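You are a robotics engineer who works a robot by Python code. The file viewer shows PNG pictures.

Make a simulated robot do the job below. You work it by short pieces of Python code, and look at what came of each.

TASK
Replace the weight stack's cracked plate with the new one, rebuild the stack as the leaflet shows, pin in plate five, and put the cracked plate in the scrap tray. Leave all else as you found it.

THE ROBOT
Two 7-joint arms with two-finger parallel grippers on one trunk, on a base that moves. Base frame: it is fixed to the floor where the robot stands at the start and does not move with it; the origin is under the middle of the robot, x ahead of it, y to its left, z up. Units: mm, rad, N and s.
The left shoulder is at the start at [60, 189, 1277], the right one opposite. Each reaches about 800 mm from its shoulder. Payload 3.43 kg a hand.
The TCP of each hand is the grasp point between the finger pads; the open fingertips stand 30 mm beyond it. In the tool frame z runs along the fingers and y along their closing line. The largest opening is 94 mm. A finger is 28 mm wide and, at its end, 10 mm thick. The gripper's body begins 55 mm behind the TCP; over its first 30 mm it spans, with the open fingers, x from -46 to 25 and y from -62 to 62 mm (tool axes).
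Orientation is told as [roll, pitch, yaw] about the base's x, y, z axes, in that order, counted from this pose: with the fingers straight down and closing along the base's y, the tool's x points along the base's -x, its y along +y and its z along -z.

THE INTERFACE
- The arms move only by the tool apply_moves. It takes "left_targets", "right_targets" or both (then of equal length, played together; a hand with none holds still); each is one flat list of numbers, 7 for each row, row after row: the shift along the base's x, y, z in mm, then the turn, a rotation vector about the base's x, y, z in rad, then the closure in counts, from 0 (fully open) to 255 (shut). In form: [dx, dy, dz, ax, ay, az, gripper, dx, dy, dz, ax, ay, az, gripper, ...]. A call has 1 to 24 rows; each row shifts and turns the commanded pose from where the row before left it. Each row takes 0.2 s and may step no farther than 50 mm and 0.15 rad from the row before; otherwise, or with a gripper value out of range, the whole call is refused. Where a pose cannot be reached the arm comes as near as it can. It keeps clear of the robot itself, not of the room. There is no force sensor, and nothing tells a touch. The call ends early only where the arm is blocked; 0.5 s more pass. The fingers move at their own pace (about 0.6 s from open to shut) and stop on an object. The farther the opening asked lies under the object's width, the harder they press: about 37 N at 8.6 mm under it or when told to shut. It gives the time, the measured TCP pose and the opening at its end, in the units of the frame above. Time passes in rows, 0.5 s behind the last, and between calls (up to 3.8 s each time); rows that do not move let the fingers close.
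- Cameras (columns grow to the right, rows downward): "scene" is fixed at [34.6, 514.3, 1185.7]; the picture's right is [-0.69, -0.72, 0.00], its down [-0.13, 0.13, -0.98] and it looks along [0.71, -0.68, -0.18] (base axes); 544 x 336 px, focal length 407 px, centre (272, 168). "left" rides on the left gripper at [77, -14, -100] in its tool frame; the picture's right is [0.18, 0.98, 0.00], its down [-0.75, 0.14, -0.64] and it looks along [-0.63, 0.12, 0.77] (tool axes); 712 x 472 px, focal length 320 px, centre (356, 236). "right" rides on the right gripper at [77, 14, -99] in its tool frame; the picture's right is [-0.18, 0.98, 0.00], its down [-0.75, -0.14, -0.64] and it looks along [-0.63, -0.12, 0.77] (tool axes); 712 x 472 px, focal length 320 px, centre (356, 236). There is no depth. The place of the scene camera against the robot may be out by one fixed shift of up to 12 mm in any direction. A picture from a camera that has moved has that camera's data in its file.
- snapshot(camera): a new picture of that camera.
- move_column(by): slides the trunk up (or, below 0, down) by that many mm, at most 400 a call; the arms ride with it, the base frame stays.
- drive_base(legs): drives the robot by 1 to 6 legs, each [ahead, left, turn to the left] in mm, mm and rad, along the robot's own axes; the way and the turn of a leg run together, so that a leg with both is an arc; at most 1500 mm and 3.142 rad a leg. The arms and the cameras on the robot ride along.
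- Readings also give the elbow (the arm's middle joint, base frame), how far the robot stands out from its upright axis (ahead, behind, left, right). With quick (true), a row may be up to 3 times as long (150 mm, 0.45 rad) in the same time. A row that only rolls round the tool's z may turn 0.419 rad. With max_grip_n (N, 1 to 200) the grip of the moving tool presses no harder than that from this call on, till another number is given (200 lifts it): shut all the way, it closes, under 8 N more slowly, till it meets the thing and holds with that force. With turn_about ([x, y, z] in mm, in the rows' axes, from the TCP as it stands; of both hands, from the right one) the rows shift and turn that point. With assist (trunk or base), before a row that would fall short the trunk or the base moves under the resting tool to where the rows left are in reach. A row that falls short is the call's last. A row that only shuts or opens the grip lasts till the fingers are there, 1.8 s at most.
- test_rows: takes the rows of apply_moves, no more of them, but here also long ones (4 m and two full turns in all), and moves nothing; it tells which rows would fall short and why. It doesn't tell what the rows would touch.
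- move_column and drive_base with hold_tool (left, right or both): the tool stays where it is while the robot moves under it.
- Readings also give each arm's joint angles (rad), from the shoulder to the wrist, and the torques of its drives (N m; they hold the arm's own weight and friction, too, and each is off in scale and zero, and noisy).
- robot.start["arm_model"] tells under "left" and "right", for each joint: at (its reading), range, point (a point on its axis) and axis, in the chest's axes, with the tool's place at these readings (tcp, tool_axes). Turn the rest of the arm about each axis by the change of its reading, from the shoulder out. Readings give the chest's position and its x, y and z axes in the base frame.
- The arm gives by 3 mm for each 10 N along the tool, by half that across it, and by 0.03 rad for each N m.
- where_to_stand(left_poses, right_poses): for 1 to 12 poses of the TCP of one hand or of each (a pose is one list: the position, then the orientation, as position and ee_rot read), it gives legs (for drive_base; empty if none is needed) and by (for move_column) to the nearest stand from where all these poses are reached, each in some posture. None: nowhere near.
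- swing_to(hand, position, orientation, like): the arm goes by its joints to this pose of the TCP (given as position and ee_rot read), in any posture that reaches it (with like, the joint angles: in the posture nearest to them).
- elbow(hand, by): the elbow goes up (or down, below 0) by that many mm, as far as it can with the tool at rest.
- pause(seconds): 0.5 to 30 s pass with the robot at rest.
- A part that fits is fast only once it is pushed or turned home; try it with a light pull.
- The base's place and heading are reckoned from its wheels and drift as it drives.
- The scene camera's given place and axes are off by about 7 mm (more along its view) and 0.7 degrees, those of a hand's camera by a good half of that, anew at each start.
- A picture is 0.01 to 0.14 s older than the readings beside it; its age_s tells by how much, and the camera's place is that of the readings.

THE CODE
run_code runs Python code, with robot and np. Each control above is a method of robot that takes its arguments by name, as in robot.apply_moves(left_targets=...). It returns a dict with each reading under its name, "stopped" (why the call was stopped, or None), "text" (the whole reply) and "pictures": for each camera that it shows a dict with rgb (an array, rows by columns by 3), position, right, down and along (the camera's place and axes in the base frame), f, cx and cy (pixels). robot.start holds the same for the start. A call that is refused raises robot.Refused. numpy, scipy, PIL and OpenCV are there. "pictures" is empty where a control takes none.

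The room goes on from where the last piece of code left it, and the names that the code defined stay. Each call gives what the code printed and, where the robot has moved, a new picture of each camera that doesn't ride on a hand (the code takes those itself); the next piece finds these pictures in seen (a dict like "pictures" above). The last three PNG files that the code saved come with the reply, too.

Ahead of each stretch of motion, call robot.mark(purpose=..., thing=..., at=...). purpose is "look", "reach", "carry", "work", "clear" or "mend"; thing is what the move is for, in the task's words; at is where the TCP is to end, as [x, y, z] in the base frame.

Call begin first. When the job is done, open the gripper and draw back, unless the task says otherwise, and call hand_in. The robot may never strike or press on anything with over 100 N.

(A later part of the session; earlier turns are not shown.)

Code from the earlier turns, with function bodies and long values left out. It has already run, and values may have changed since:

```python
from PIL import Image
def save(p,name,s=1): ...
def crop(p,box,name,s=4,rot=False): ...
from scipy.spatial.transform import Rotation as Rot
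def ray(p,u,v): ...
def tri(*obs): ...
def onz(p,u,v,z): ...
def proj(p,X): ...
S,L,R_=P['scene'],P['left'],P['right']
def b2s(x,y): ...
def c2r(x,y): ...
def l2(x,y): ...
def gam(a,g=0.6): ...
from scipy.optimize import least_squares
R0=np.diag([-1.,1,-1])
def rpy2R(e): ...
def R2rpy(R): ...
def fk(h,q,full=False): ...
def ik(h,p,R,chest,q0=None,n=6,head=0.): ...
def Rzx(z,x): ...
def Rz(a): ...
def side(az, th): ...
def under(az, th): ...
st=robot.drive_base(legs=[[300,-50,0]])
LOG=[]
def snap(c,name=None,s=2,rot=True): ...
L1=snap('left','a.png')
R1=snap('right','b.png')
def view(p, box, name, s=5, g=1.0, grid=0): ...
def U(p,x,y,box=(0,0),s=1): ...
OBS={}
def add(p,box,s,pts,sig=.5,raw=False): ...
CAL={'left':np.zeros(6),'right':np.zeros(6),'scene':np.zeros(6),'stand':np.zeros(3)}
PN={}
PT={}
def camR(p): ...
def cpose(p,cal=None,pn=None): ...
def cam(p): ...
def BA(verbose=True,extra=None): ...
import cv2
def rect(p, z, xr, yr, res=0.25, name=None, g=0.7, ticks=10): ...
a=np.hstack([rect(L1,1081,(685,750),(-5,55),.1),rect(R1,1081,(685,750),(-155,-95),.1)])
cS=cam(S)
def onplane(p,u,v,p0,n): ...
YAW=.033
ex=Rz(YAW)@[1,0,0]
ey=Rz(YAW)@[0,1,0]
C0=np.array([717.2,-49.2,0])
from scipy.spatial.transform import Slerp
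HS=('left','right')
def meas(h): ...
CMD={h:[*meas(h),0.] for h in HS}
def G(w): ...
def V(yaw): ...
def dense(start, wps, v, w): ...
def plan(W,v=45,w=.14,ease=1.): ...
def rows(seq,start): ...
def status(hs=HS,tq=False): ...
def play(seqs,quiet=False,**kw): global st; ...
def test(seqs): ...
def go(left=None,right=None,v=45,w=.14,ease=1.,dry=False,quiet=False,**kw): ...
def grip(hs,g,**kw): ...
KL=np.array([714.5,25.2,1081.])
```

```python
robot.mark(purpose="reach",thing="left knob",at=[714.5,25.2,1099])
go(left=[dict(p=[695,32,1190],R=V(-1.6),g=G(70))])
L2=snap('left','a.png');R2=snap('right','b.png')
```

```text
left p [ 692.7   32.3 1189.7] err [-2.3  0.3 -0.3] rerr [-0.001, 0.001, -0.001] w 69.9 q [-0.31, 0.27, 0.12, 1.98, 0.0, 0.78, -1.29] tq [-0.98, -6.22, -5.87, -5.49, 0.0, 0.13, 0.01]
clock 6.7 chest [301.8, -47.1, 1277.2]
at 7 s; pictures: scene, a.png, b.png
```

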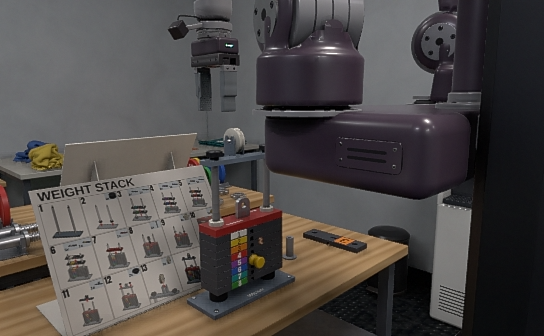

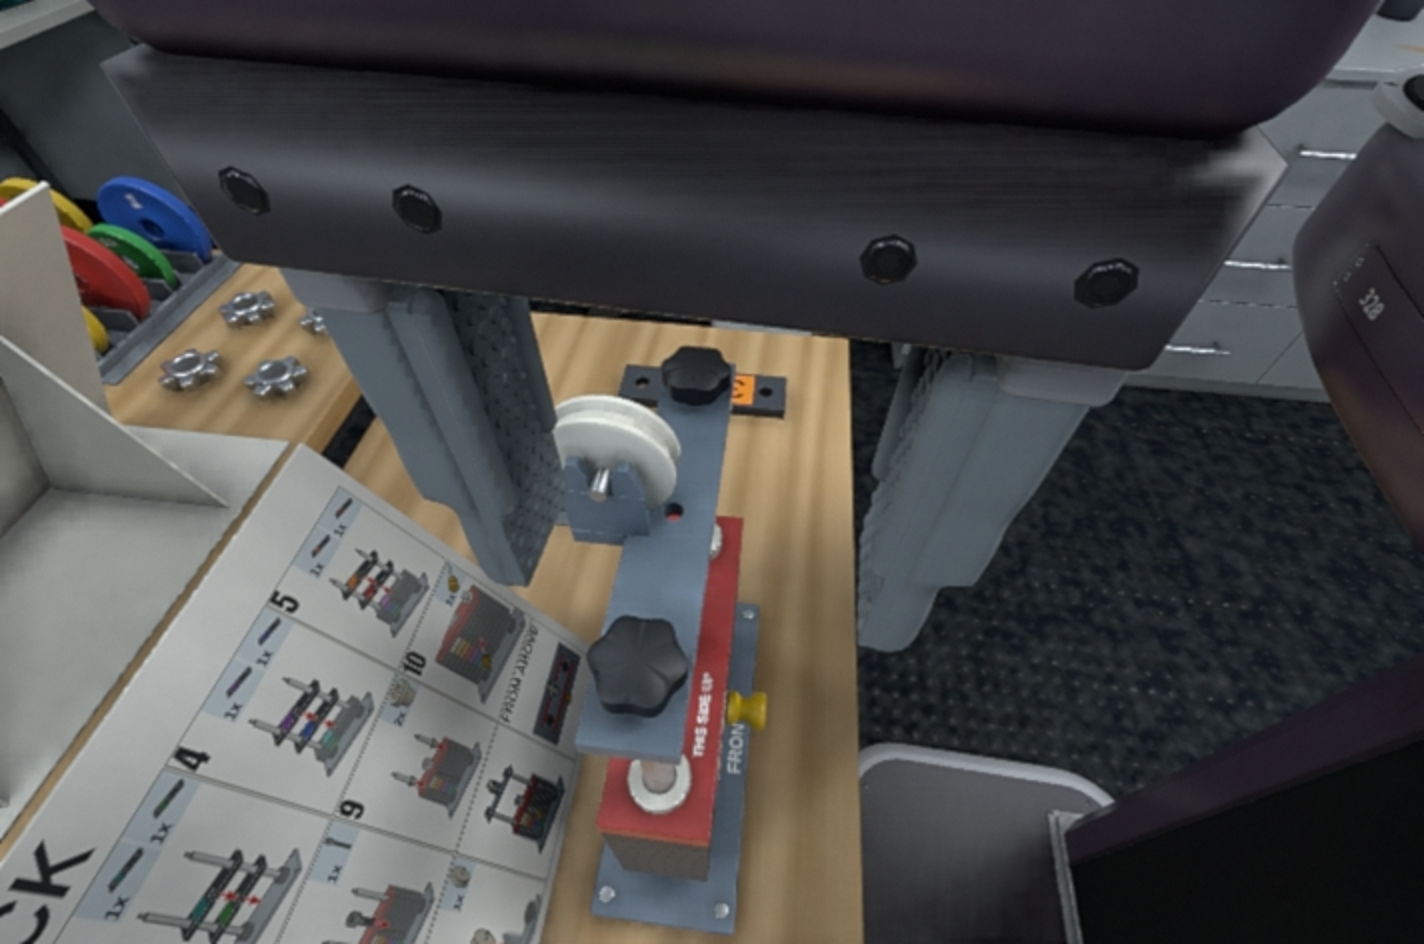

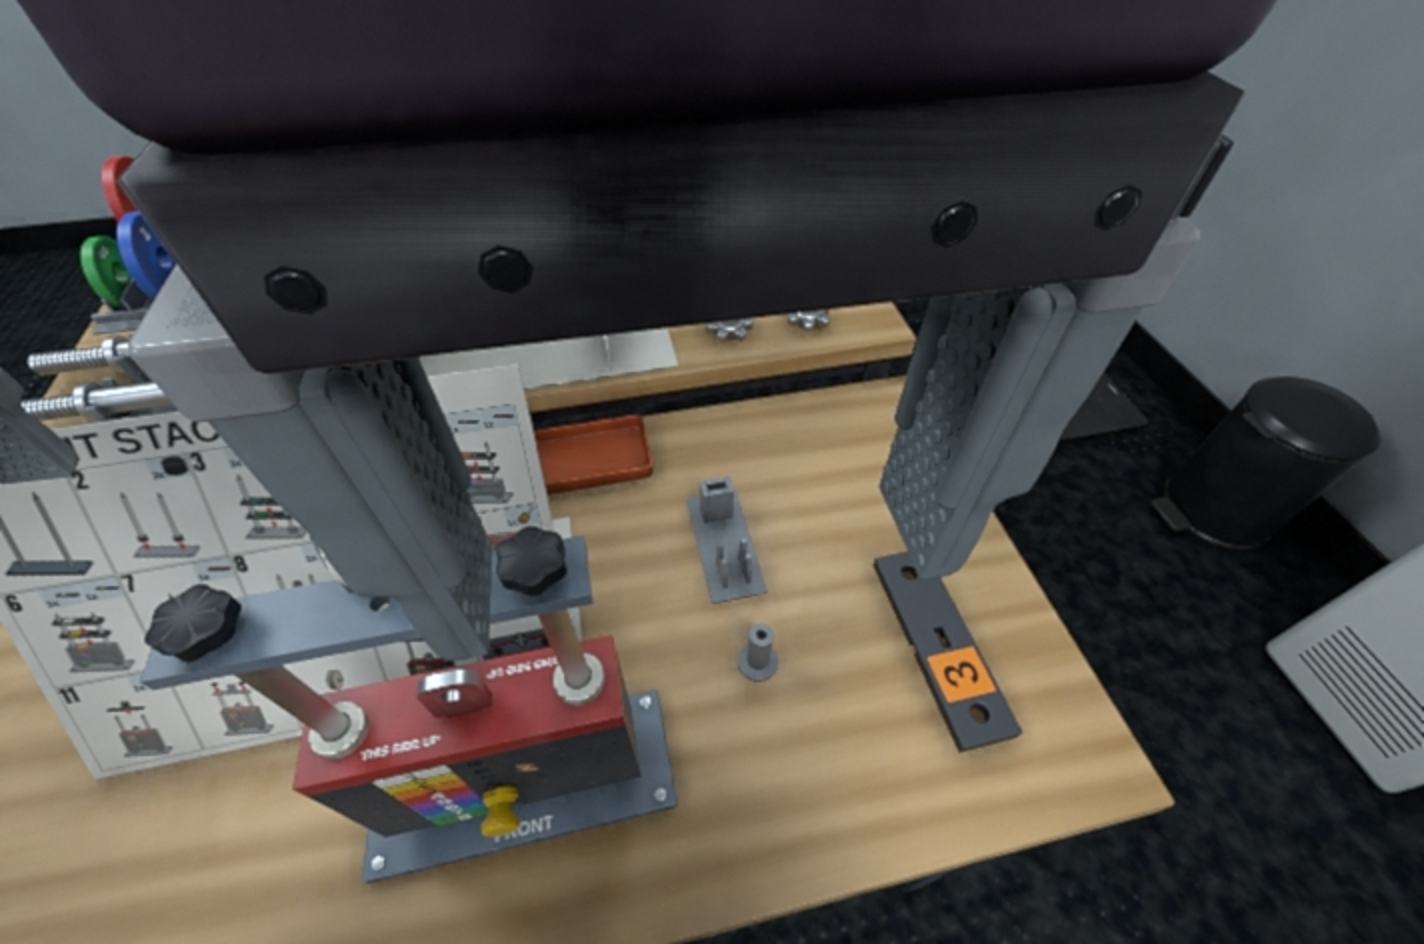

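```python
S2=snap('scene');view(S2,(155,0,265,125),'a.png',9,.7)
im=view(L2,(170,260,310,472),None,7,.8).rotate(-90,expand=True);im.save('b.png')
view(L2,(260,160,410,472),'c.png',5,.8)
```

```text
at 7 s; pictures: a.png, b.png, c.png
```

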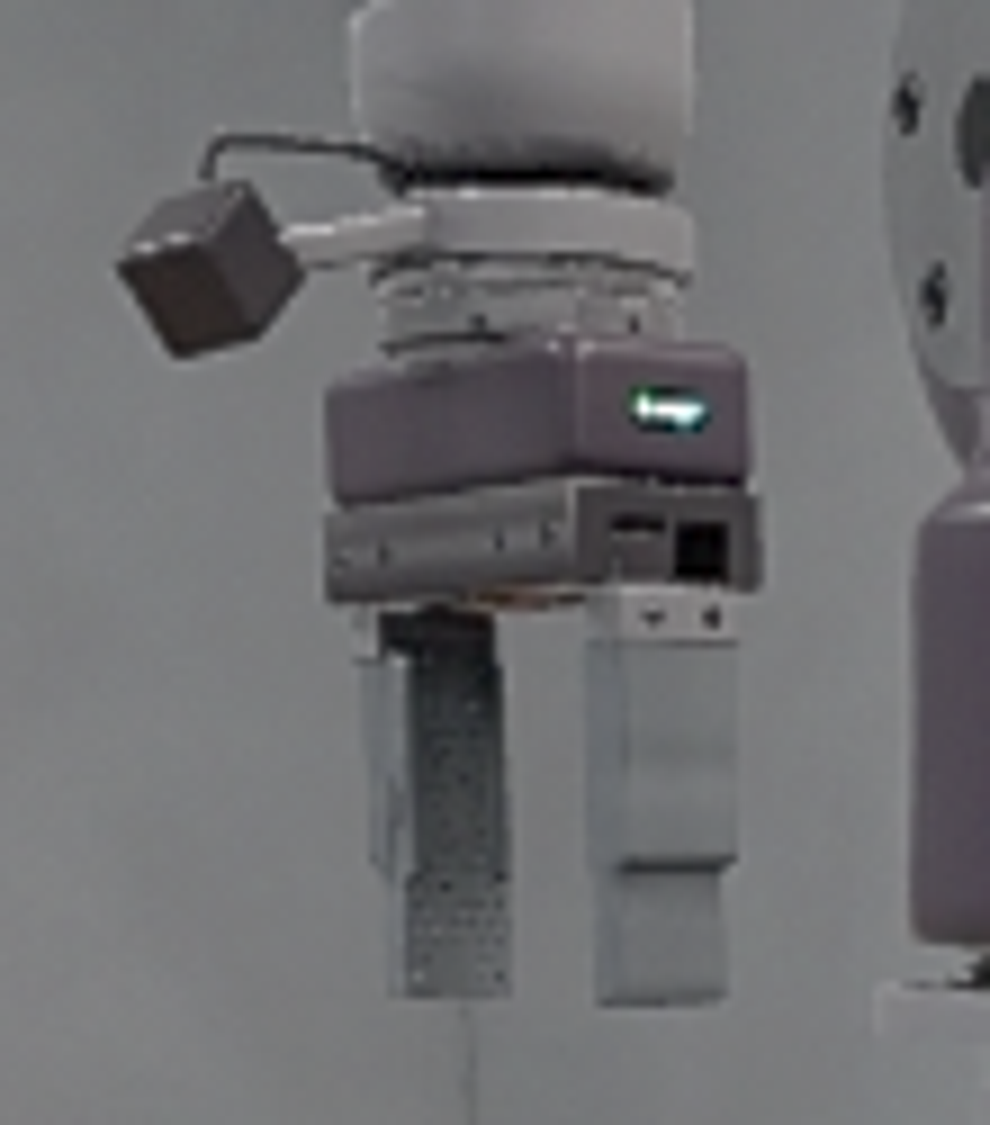

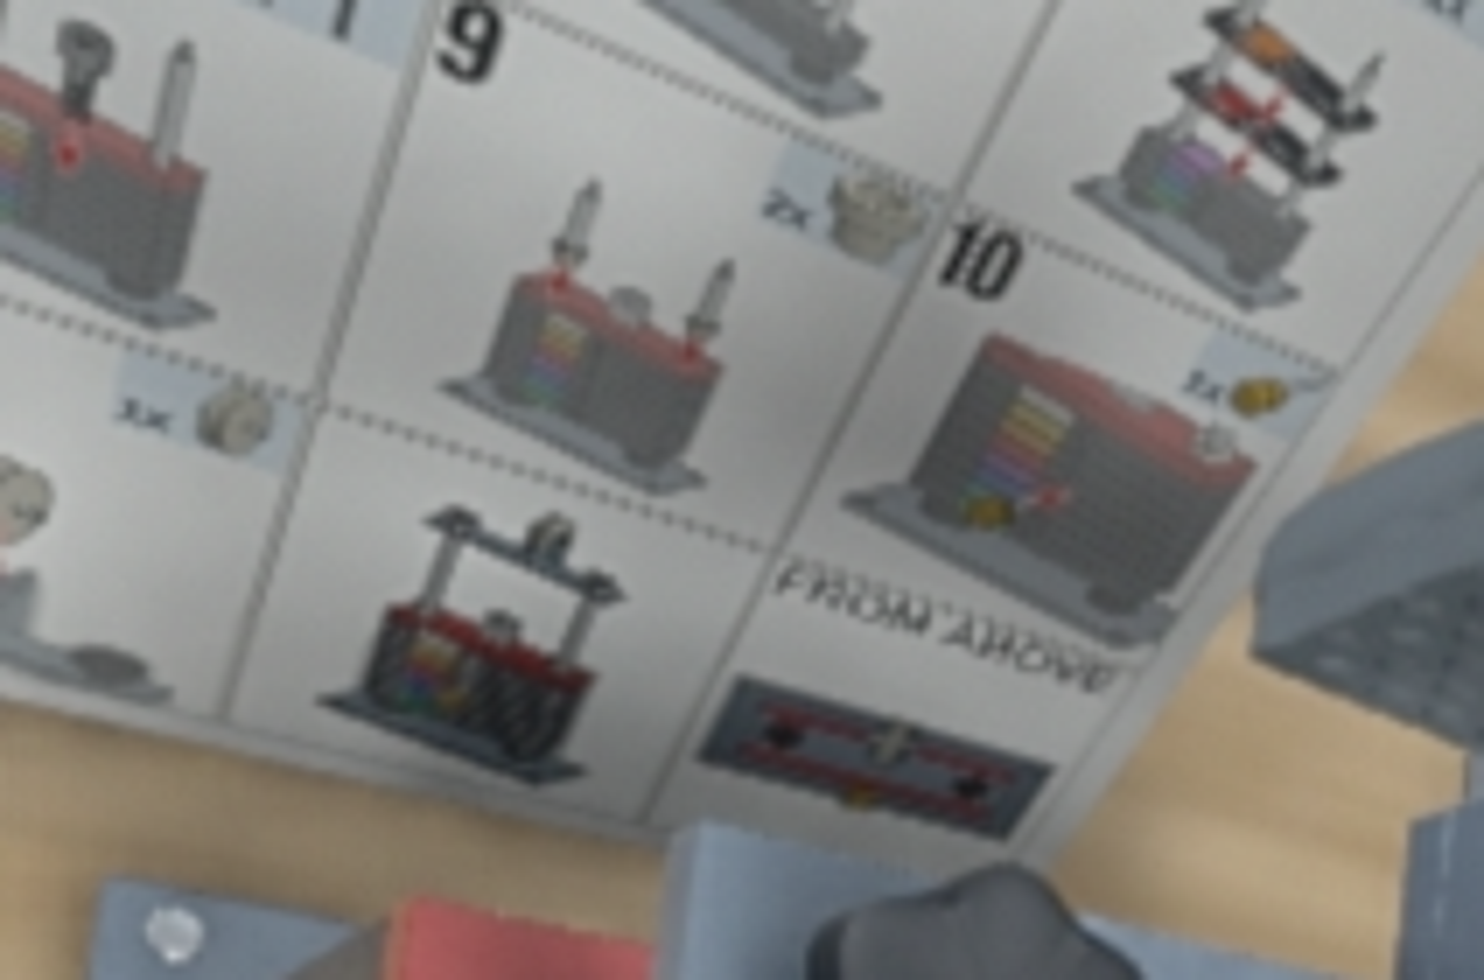

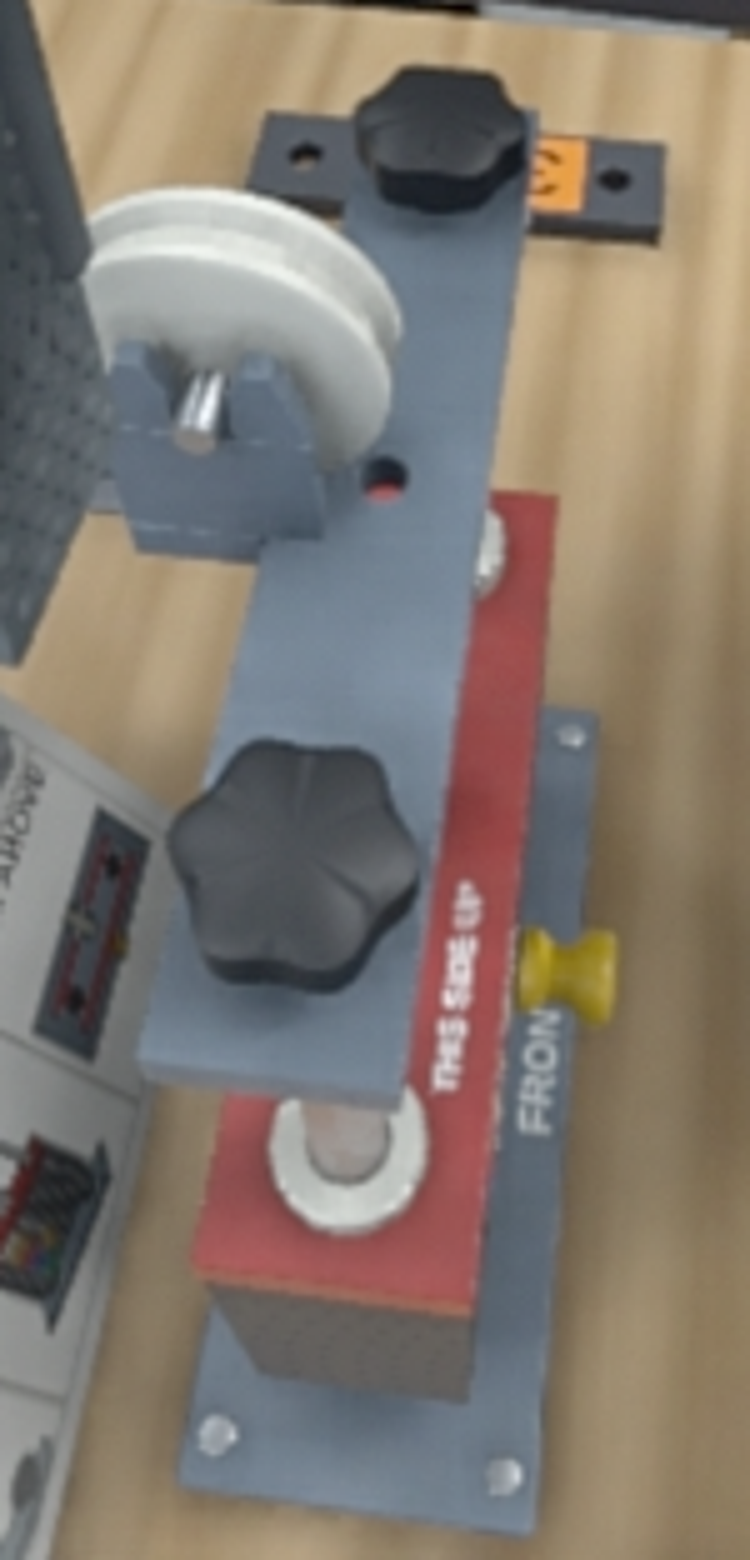

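```python
add(L2,(260,160),5,{'sBL':(217,1435),'sFL':(503,1476),'sFR':(571,735),'redFL':(474,1306),'redBL':(190,1265),'redFR':(558,496),'bushL':(348,1142),'barFL':(405,1090),'barBL':(138,1055),'barFR':(539,112),'kL':(292,848),'kR':(440,115),'botFL':(468,1402),'nh_far':(306,157),'nh_near':(613,178),'n2':(267,112),'n3':(667,147),'barhole':(384,477)})
add(R1,(60,255),5,{'barhole':(646,235)})
add(L2,(0,0),2,{'tabFR':(849,339)},1)
BA()
```

```text
0 left rms 0.17 []
1 right rms 0.24 []
2 scene rms 0.34 [('n2', [-1.3, -0.0])]
4 right rms 0.23 []
3 left rms 0.40 [('redFL', [0.0, -1.2])]
5 left rms 0.30 []
left [-0.4439, 0.2399, 2.6131, 0.006, -0.0065, -0.0051]
right [-0.3181, 1.503, 0.079, 0.0005, -0.0033, -0.0013]
scene [0.2693, -6.492, 0.2757, 0.0052, -0.0015, 0.0036]
stand [-5.9309, 0.6907, -0.0019]
barBL [ 734.2   48.8 1060.9] [1.  0.8 3.3]
barFL [ 697.8   47.9 1062.5] [0.8 0.7 2.9]
barFR [ 706.2 -151.8 1061.2] [1.  1.4 3. ]
barhole [ 719.6  -50.7 1062.3] [0.9 0.9 2.9]
botFL [687.9  47.3 778.4] [1.  1.  4.7]
botFR [ 695.5 -151.3  778.5] [1.3 1.6 4.8]
bushL [717.1  24.2 930.4] [1.  0.8 3.7]
bushR [ 722.2 -126.   930.6] [1.2 1.3 3.8]
hp1 [ 857.2 -242.1  744.6] [4.  2.5 7.2]
hp3 [ 991.  -237.8  748.4] [6.4 2.7 8.2]
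kL [ 716.9   24.2 1079. ] [0.8 0.7 2.8]
kR [ 722.2 -126.3 1078.5] [1.  1.2 2.9]
lab1 [ 756.9 -433.7  756.3] [2.4 4.  5.8]
lab2 [ 758.1 -479.2  760.8] [2.6 4.5 5.9]
lab3 [ 714.2 -484.3  755.1] [2.3 4.5 5.8]
lab4 [ 711.8 -437.7  752.6] [2.2 4.  5.8]
n1 [ 870.7 -423.4  756. ] [3.  3.9 5.6]
n2 [ 874.1 -481.3  755.2] [3.2 4.5 5.7]
n3 [ 674.8 -488.7  755.8] [2.2 4.2 5.4]
n4 [ 670.9 -429.7  758.3] [2.1 3.8 5.5]
nh_far [ 847.7 -451.5  756.9] [2.8 4.  5.5]
nh_near [ 697.8 -459.3  756.1] [2.1 3.9 5.4]
ph [ 788.7 -274.8  800.2] [2.  2.5 4.9]
redBL [745.3  49.5 920.7] [1.1 0.9 3.9]
redBR [ 753.3 -150.   919.5] [2.2 1.6 4.8]
redFL [687.4  47.6 922.5] [0.9 0.9 3.7]
redFR [ 694.8 -151.7  921.6] [1.1 1.4 3.7]
sBL [756.1  63.  754.1] [1.4 1.2 4.9]
sBR [ 765.1 -162.2  752.9] [2.6 1.8 6.4]
sFL [675.7  60.2 754.9] [1.  1.1 4.8]
sFR [ 683.9 -165.2  754.8] [1.3 1.7 4.9]
tabFR [ 599.8 -597.2  740.8] [2.5 5.7 6.4]
at 7 s; pictures: none, as the robot has not moved
```

```python
YAW=.036
KL=np.array([716.9,24.2,1079.])
go(left=[dict(p=KL+[1,0,52],R=V(YAW-np.pi),g=G(55))])
L3=snap('left','a.png')
print(L3['position'],L3['tcp']+rpy2R(L3['rpy'])@[77,-14,-100])
```

```text
left p [ 715.1   25.4 1131.6] err [-2.8  1.2  0.6] rerr [-0.005, 0.004, 0.004] w 55.2 q [-0.31, 0.41, 0.2, 1.9, 0.01, 0.64, -2.79] tq [-0.59, -7.46, -6.08, -4.87, -0.02, -0.07, 0.01]
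clock 9.7 chest [302.0, -47.1, 1277.2]
[ 793.2   41.5 1230.6] [ 791.9   43.  1231.2]
at 10 s; pictures: scene, a.png
```

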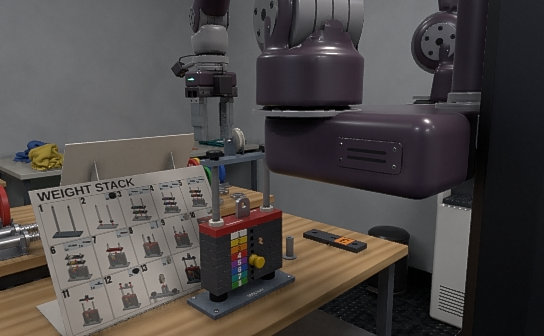

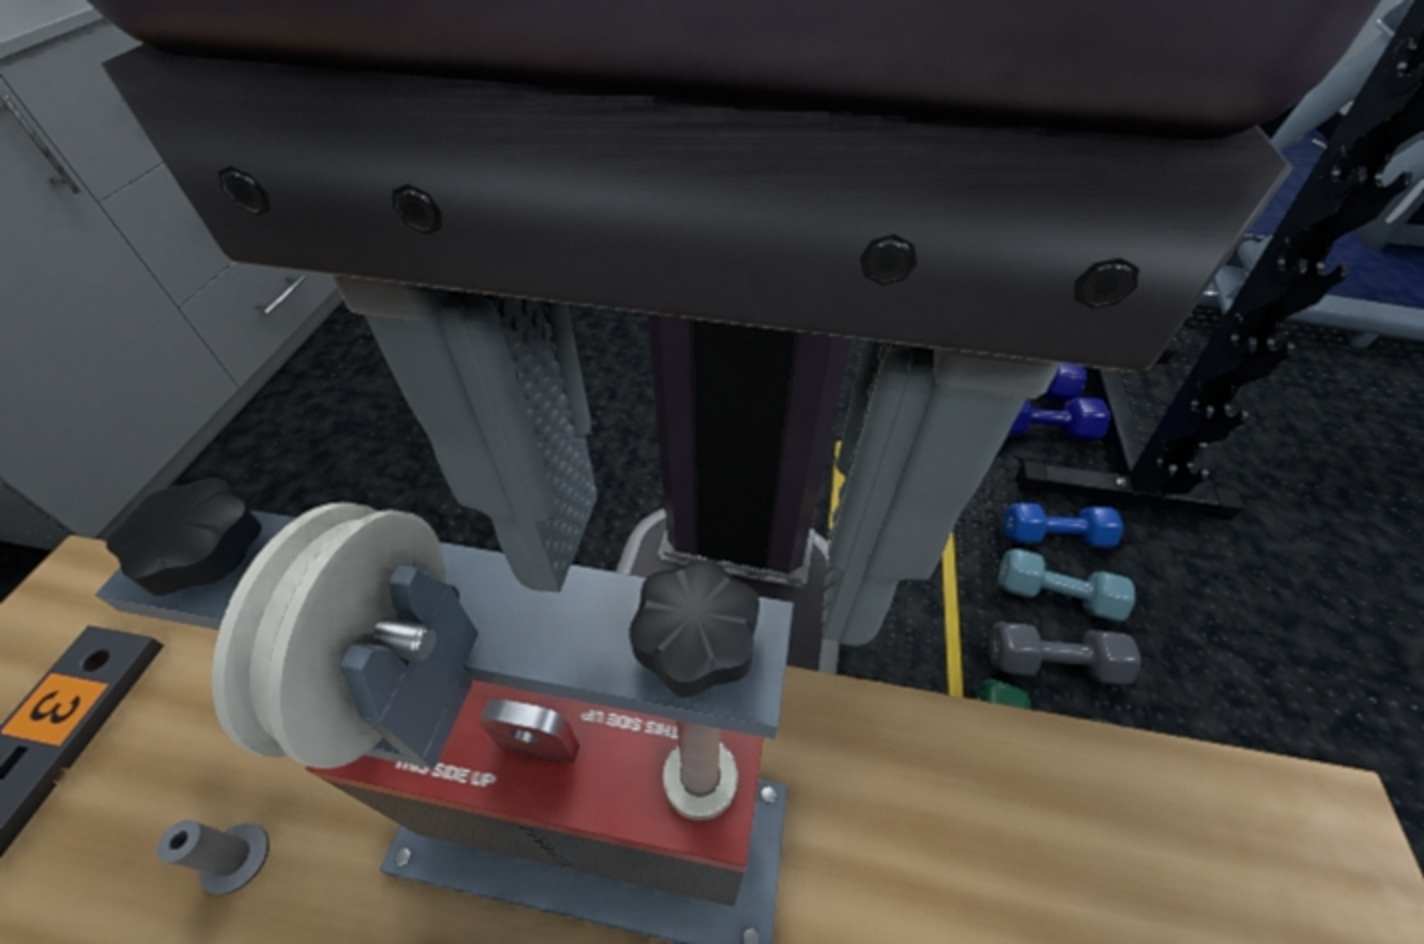

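```python
L3b=snap('left');print(L3['position'],L3b['position'],L3['along'].tolist(),L3b['along'].tolist(),L3['age_s'],L3b['age_s'])
print(np.abs(L3['rgb'].astype(int)-L3b['rgb']).mean())
for p in (L,L1,L2,L3,R_,R1,R2):
    h=p['hand']
    if 'rpy' not in p: p['tcp']=np.array(robot.start[h+'_position']);p['rpy']=np.array(robot.start[h+'_ee_rot'])
    Rt=rpy2R(p['rpy']);print(h,np.round(Rt.T@(p['position']-p['tcp']),2).tolist(),np.round(Rt.T@camR(p),4).tolist())
view(L3b,(175,260,415,472),'a.png',6,.7)
view(L3b,(0,230,180,460),'b.png',6,.7)
```

```text
[ 793.2   41.5 1230.6] [ 793.2   41.5 1230.6] [-0.6276, -0.1461, -0.7647] [-0.6276, -0.1461, -0.7647] 0.037 0.037
5.7602192836285155
left [77.37, -15.45, -99.96] [[0.1863, -0.7549, -0.6289], [0.9825, 0.1418, 0.1207], [-0.002, -0.6404, 0.768]]
left [77.49, -14.88, -100.25] [[0.1831, -0.755, -0.6296], [0.9831, 0.14, 0.1181], [-0.001, -0.6406, 0.7679]]
left [77.9, -14.66, -99.06] [[0.1847, -0.7539, -0.6306], [0.9828, 0.1422, 0.1178], [0.0008, -0.6415, 0.7671]]
left [78.28, -12.5, -99.38] [[0.1838, -0.7547, -0.6298], [0.983, 0.1415, 0.1173], [0.0006, -0.6407, 0.7678]]
right [76.59, 14.98, -99.0] [[-0.1837, -0.7529, -0.6321], [0.9829, -0.1412, -0.1175], [-0.0009, -0.6429, 0.766]]
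right [78.31, 12.32, -98.89] [[-0.1838, -0.7535, -0.6312], [0.983, -0.1407, -0.1184], [0.0004, -0.6422, 0.7665]]
right [78.71, 14.32, -98.74] [[-0.1846, -0.7531, -0.6315], [0.9829, -0.141, -0.1191], [0.0005, -0.6426, 0.7661]]
at 10 s; pictures: a.png, b.png
```

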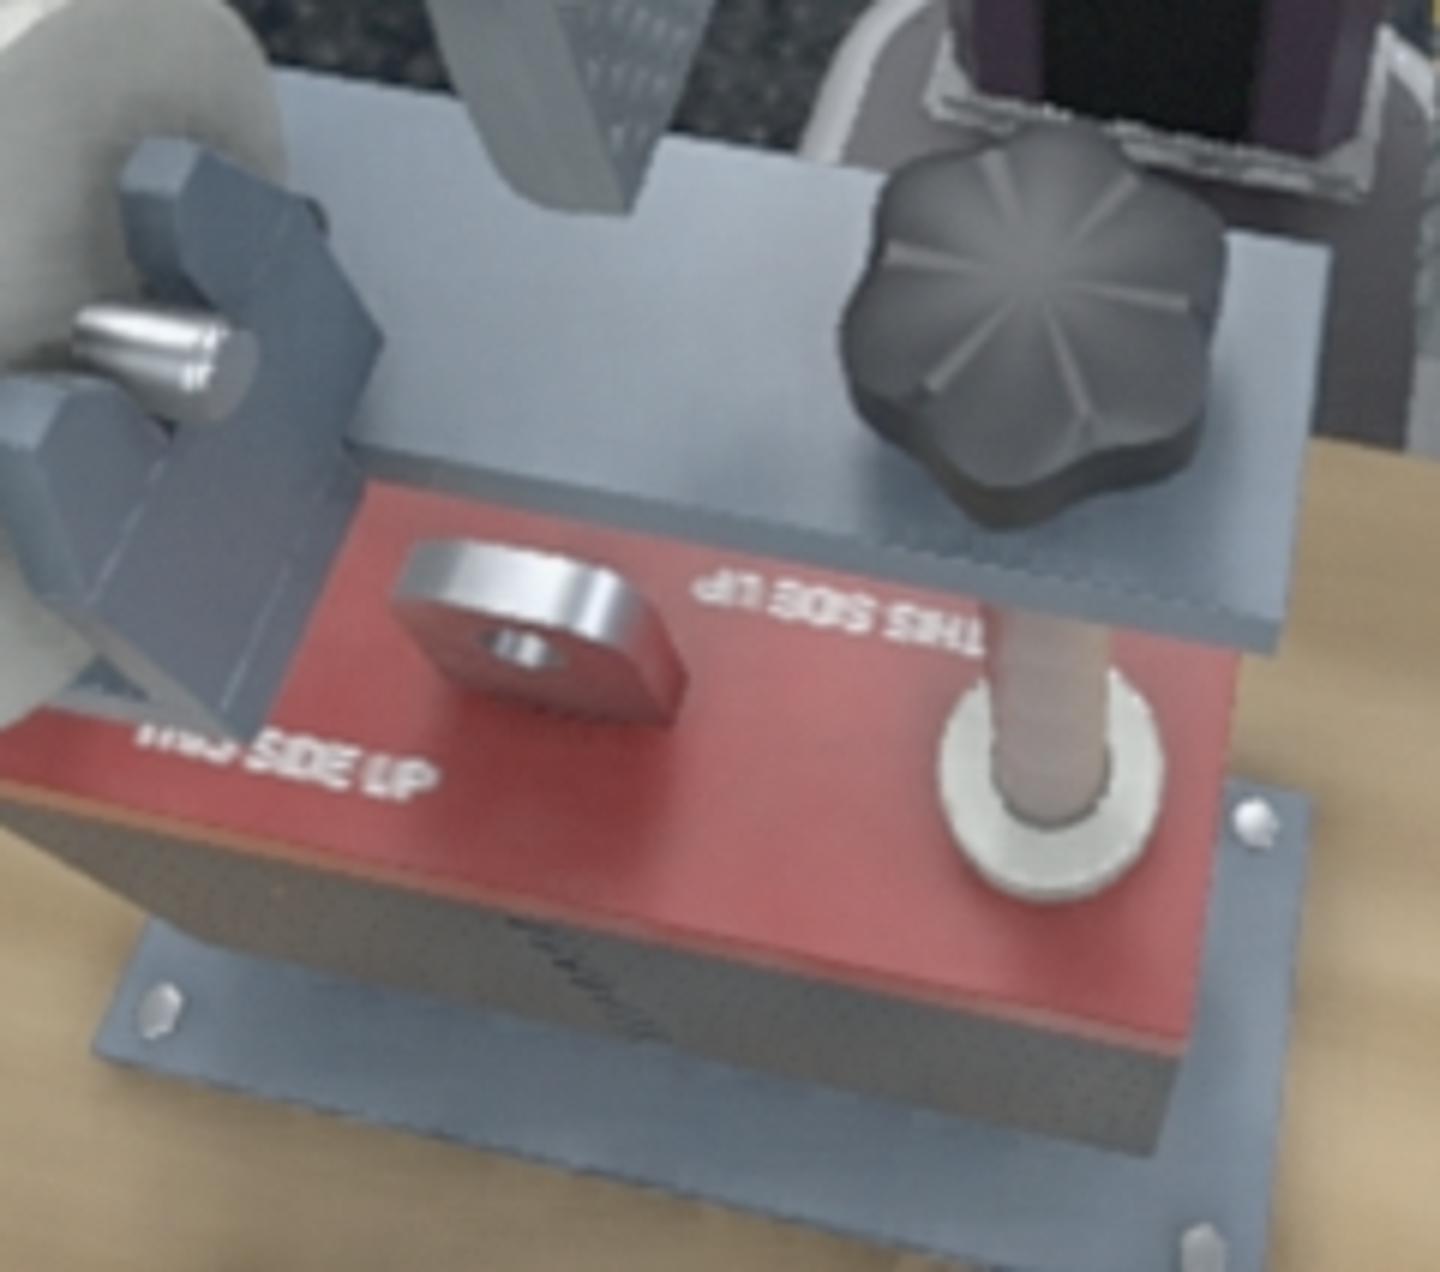

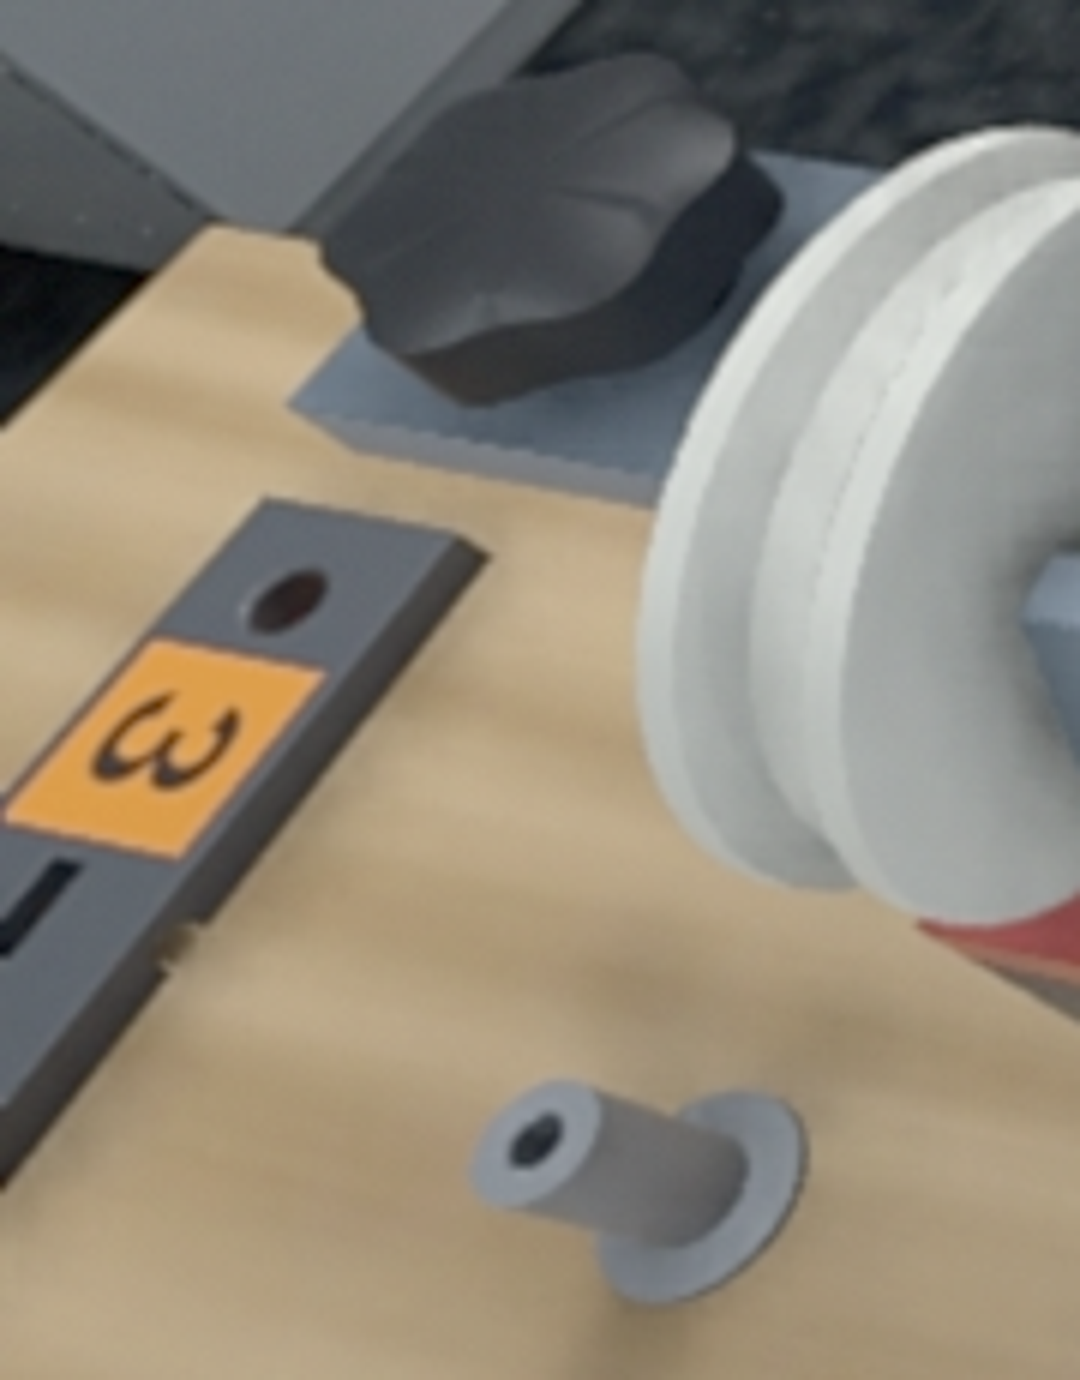

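```python
add(L3,(175,260),6,{'kL':(1032,272),'barFL':(1332,246),'barBL':(1281,620),'bushL':(1051,776),'redBL':(1188,1038),'redFL':(1243,655),'sFL':(1255,822),'sBL':(1203,1250),'sBR':(160,1010),'botBL':(1154,1158)})
add(L3,(0,230),6,{'tabFR':(207,225),'barBR':(287,405),'n3':(264,498),'n4':(454,532),'nh_near':(286,601),'lab3':(152,639),'lab4':(325,671),'lab1':(180,858),'lab2':(4,819),'ph':(536,1141),'redBR':(915,923)})
add(L3,(0,230),6,{'kR':(528,185)},1.5)
add(L2,(260,160),5,{'botBL':(262,1372)})
BA()
NOM={'left':(np.array([77.3,-14.3,-99.7]),np.array([[.1845,-.7546,-.6297],[.9828,.1414,.1185],[0,-.6408,.7677]])),'right':(np.array([77.3,14.2,-99.]),np.array([[-.184,-.7532,-.6316],[.9829,-.141,-.1183],[0,-.6426,.7662]]))}
def toolpose(p):
    # tool pose implied by the picture's reading plus its fitted per-picture correction
    t,Rm=NOM[p['hand']];u,_,vt=np.linalg.svd(Rm);Rm=u@vt
    c=CAL[p['hand']];t=t+Rm@c[:3];Rm=Rm@Rot.from_rotvec(c[3:]).as_matrix()
    o,Rc=cpose(p);Rt=Rc@Rm.T;return o-Rt@t,Rt
def tcam(h):
    t,Rm=NOM[h];u,_,vt=np.linalg.svd(Rm);Rm=u@vt
    c=CAL[h];t=t+Rm@c[:3];Rm=Rm@Rot.from_rotvec(c[3:]).as_matrix()
    return dict(position=t,right=Rm[:,0],down=Rm[:,1],along=Rm[:,2],f=319.7,cx=356.,cy=236.)
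for p in (L1,L2,L3,R1): print(toolpose(p)[0],p['tcp'],np.round(PN[p['id']],4).tolist())
tp,tR=toolpose(L3);print('knob in tool',tR.T@(PT['kL']-tp))
def overlay(p,polys,box,name,s=5,g=.7,c=None):
    im=np.array(view(p,box,None,s,g));c=c or cam(p)
    for pl in polys:
        uv=proj(c,np.array(pl,float))
        if p['hand']!='scene': uv=np.array([712,472])-uv
        uv=((uv-box[:2])*s-.5)*16
        if len(pl)==1: cv2.circle(im,tuple(int(x) for x in uv[0]),40,(0,255,0),-1,cv2.LINE_AA,4)
        else: cv2.polylines(im,[uv.astype(np.int32)],False,(0,255,0),1,cv2.LINE_AA,4)
    if name: Image.fromarray(im).save(name)
    return im
def fingers(w):
    return [[[x,s*w/2,z] for x,z in ((14,-30),(14,30),(-14,30),(-14,-30))] for s in (1,-1)]+[[[14,s*w/2,30],[14,s*(w/2+10),30]] for s in (1,-1)]
overlay(L3,fingers(55.2),(220,140,480,340),'a.png',5,c=tcam('left'))
overlay(R1,fingers(94.2),(140,130,560,350),'b.png',3.5,c=tcam('right'))
```

```text
0 left rms 0.24 []
1 right rms 0.30 []
2 scene rms 0.37 [('n2', [-1.3, 0.0])]
4 right rms 0.28 []
3 left rms 0.49 [('redFL', [0.3, -1.5])]
5 left rms 0.42 [('redFL', [1.2, 0.4])]
8 left rms 0.80 [('redFL', [-0.1, 4.7])]
left [-1.526, 1.0317, 2.8935, 0.0068, -0.0074, -0.0039]
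right [0.2307, 1.794, 0.6371, 0.001, -0.0054, -0.0012]
scene [0.9088, -6.2976, 1.6077, 0.0065, -0.001, 0.0041]
stand [-5.2077, 0.6753, -0.0016]
barBL [ 733.6   47.7 1062.5] [0.5 0.5 2.7]
barBR [ 740.5 -151.4 1062.1] [0.9 1.2 2.6]
barFL [ 697.7   46.8 1062.9] [0.5 0.5 2.6]
barFR [ 705.5 -152.2 1062.5] [0.9 1.1 2.7]
barhole [ 719.   -51.7 1063.3] [0.7 0.7 2.7]
botBL [744.1  48.  780.8] [0.8 0.8 5.3]
botFL [687.6  46.1 779.4] [0.7 0.7 3.9]
botFR [ 694.8 -152.1  780.2] [1.1 1.3 4. ]
bushL [717.3  22.9 930.6] [0.6 0.5 3.1]
bushR [ 721.5 -126.8  931.9] [1.  1.  3.3]
hp1 [ 855.4 -242.7  747.1] [3.7 2.1 6.6]
hp3 [ 988.2 -238.6  751.1] [6.  2.3 7.5]
kL [ 716.1   22.5 1080.4] [0.5 0.5 2.6]
kR [ 721.4 -126.9 1079.8] [0.8 1.  2.6]
lab1 [ 755.1 -433.   758.1] [1.9 3.  4.4]
lab2 [ 757.  -479.8  760.3] [2.  3.4 4.5]
lab3 [ 712.9 -483.3  758.2] [1.9 3.3 4.4]
lab4 [ 710.  -436.3  756.6] [1.8 3.  4.4]
n1 [ 868.8 -423.1  758.2] [2.6 3.2 4.7]
n2 [ 872.2 -480.8  757.3] [2.8 3.7 4.8]
n3 [ 674.1 -488.6  757.7] [1.9 3.3 4.3]
n4 [ 671.2 -430.9  759.1] [1.8 3.  4.3]
nh_far [ 846.1 -451.3  759. ] [2.4 3.3 4.6]
nh_near [ 696.8 -459.2  758.1] [1.8 3.1 4.3]
ph [ 787.1 -274.9  802.6] [1.4 1.9 3.9]
redBL [744.4  48.4 922.5] [0.7 0.6 3.2]
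redBR [ 750.9 -151.   923.5] [0.9 1.2 3.2]
redFL [688.   46.6 921.9] [0.7 0.6 3.2]
redFR [ 694.1 -152.3  923. ] [0.9 1.1 3.2]
sBL [755.   61.5 756.4] [0.9 0.8 4.1]
sBR [ 763.  -163.   756.8] [1.1 1.4 4.2]
sFL [675.3  58.8 756.5] [0.7 0.7 3.9]
sFR [ 683.3 -165.9  756.5] [1.  1.3 4.1]
tabFR [ 599.1 -597.2  742.2] [2.3 4.4 4.8]
[ 640.5   42.9 1252. ] [ 641.1   43.8 1251.8] [-0.178, -0.4432, -0.015, 0.0006, 0.0, -0.0006]
[ 692.7   32.4 1189.4] [ 692.7   32.3 1189.7] [0.3354, 0.5333, 0.0623, -0.0002, -0.0001, 0.0007]
[ 716.    24.3 1131.2] [ 715.1   25.4 1131.6] [-0.4304, -0.0638, 0.0824, 0.0001, -0.0007, -0.0001]
[ 619.7 -194.1 1241. ] [ 620.7 -192.5 1241. ] [0.2039, 0.066, -0.0737, -0.0002, 0.0005, -0.0002]
knob in tool [ 0.2  1.6 50.7]
at 10 s; pictures: a.png, b.png
```

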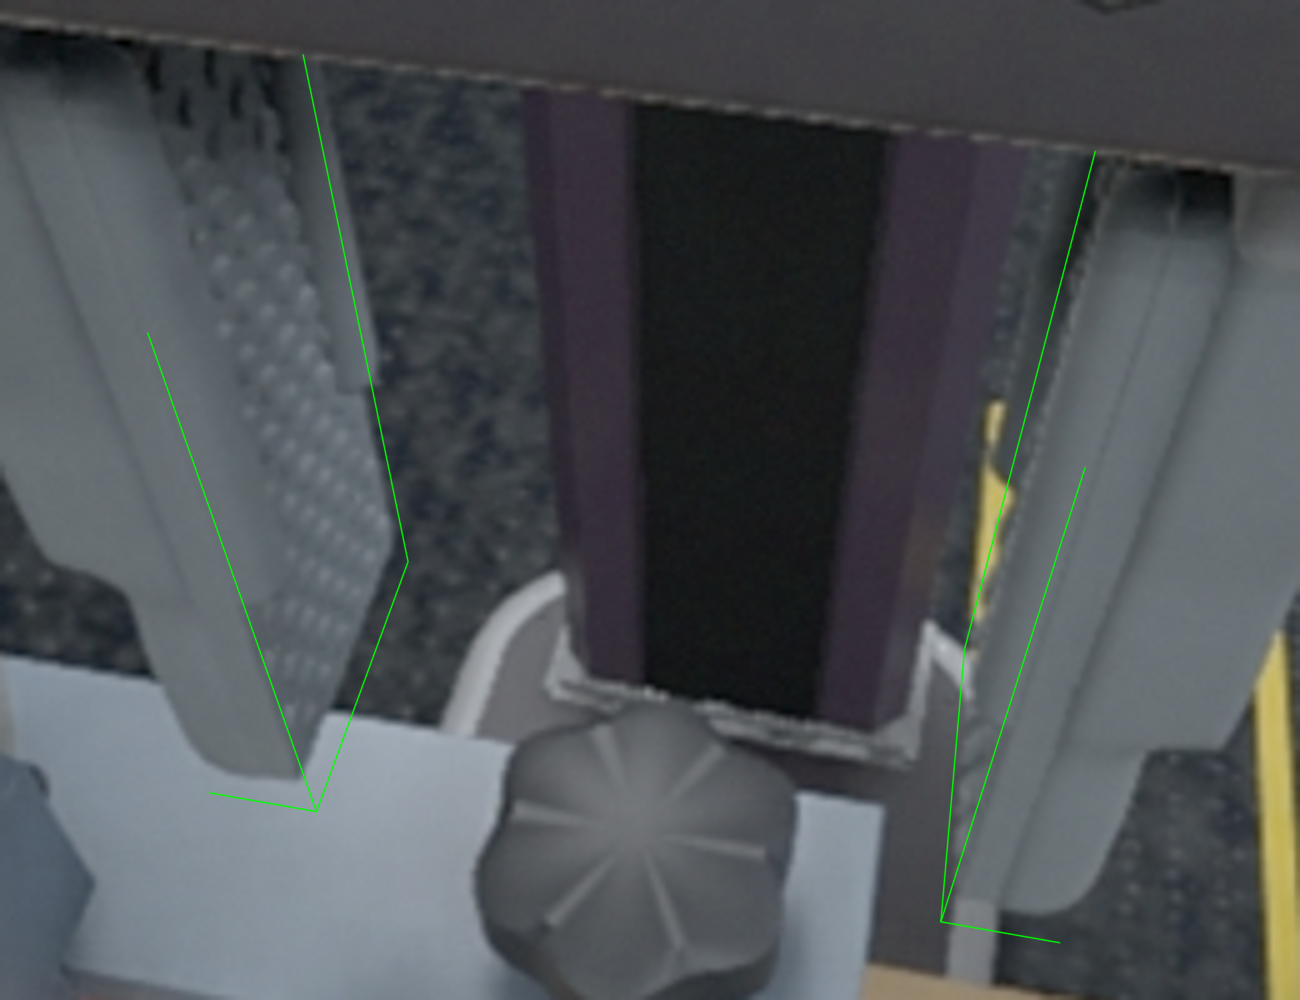

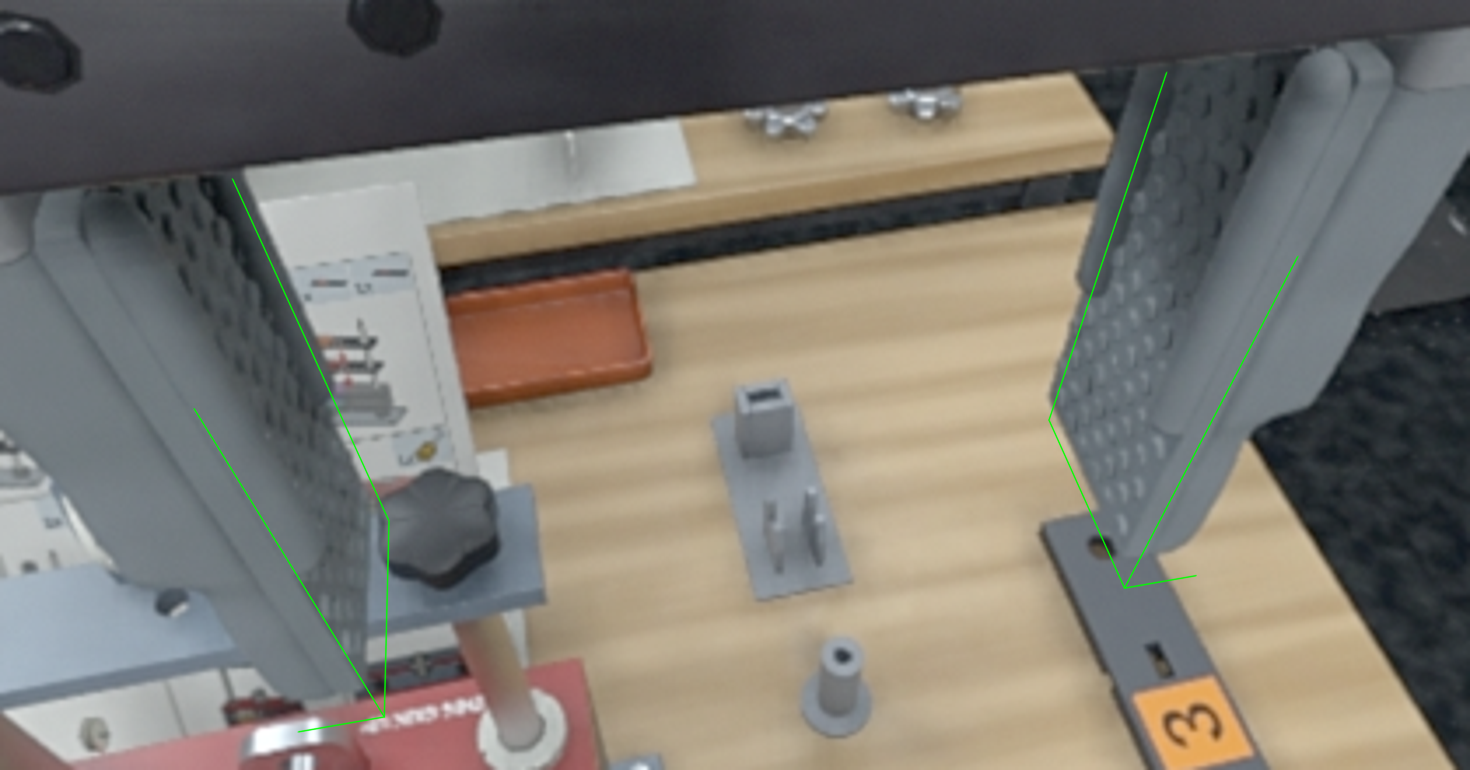

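```python
del OBS[(L3['id'],'redFL')]
def tips(p,w,s=8,g=.7):
    c=tcam(p['hand']);out=[];bx=[]
    for sg in (1,-1):
        uv=np.array([712,472])-proj(c,[0,sg*w/2,27]);b=(int(uv[0])-25,int(uv[1])-42,int(uv[0])+25,int(uv[1])+38)
        out.append(np.array(view(p,b,None,s,g)));bx.append(b[:2])
    print(p['id'],p['hand'],bx);return np.hstack(out)
Image.fromarray(np.vstack([np.hstack([tips(L,94),tips(L1,94)]),np.hstack([tips(L2,69.9),tips(L3,55.2)])])).save('a.png')
Image.fromarray(np.hstack([tips(R_,94.2),tips(R1,94.2)])).save('b.png')
```

```text
3 left [(227, 223), (431, 257)]
0 left [(227, 223), (431, 257)]
5 left [(251, 227), (403, 252)]
8 left [(267, 230), (386, 250)]
4 right [(223, 259), (426, 227)]
1 right [(223, 259), (426, 227)]
at 10 s; pictures: a.png, b.png
```

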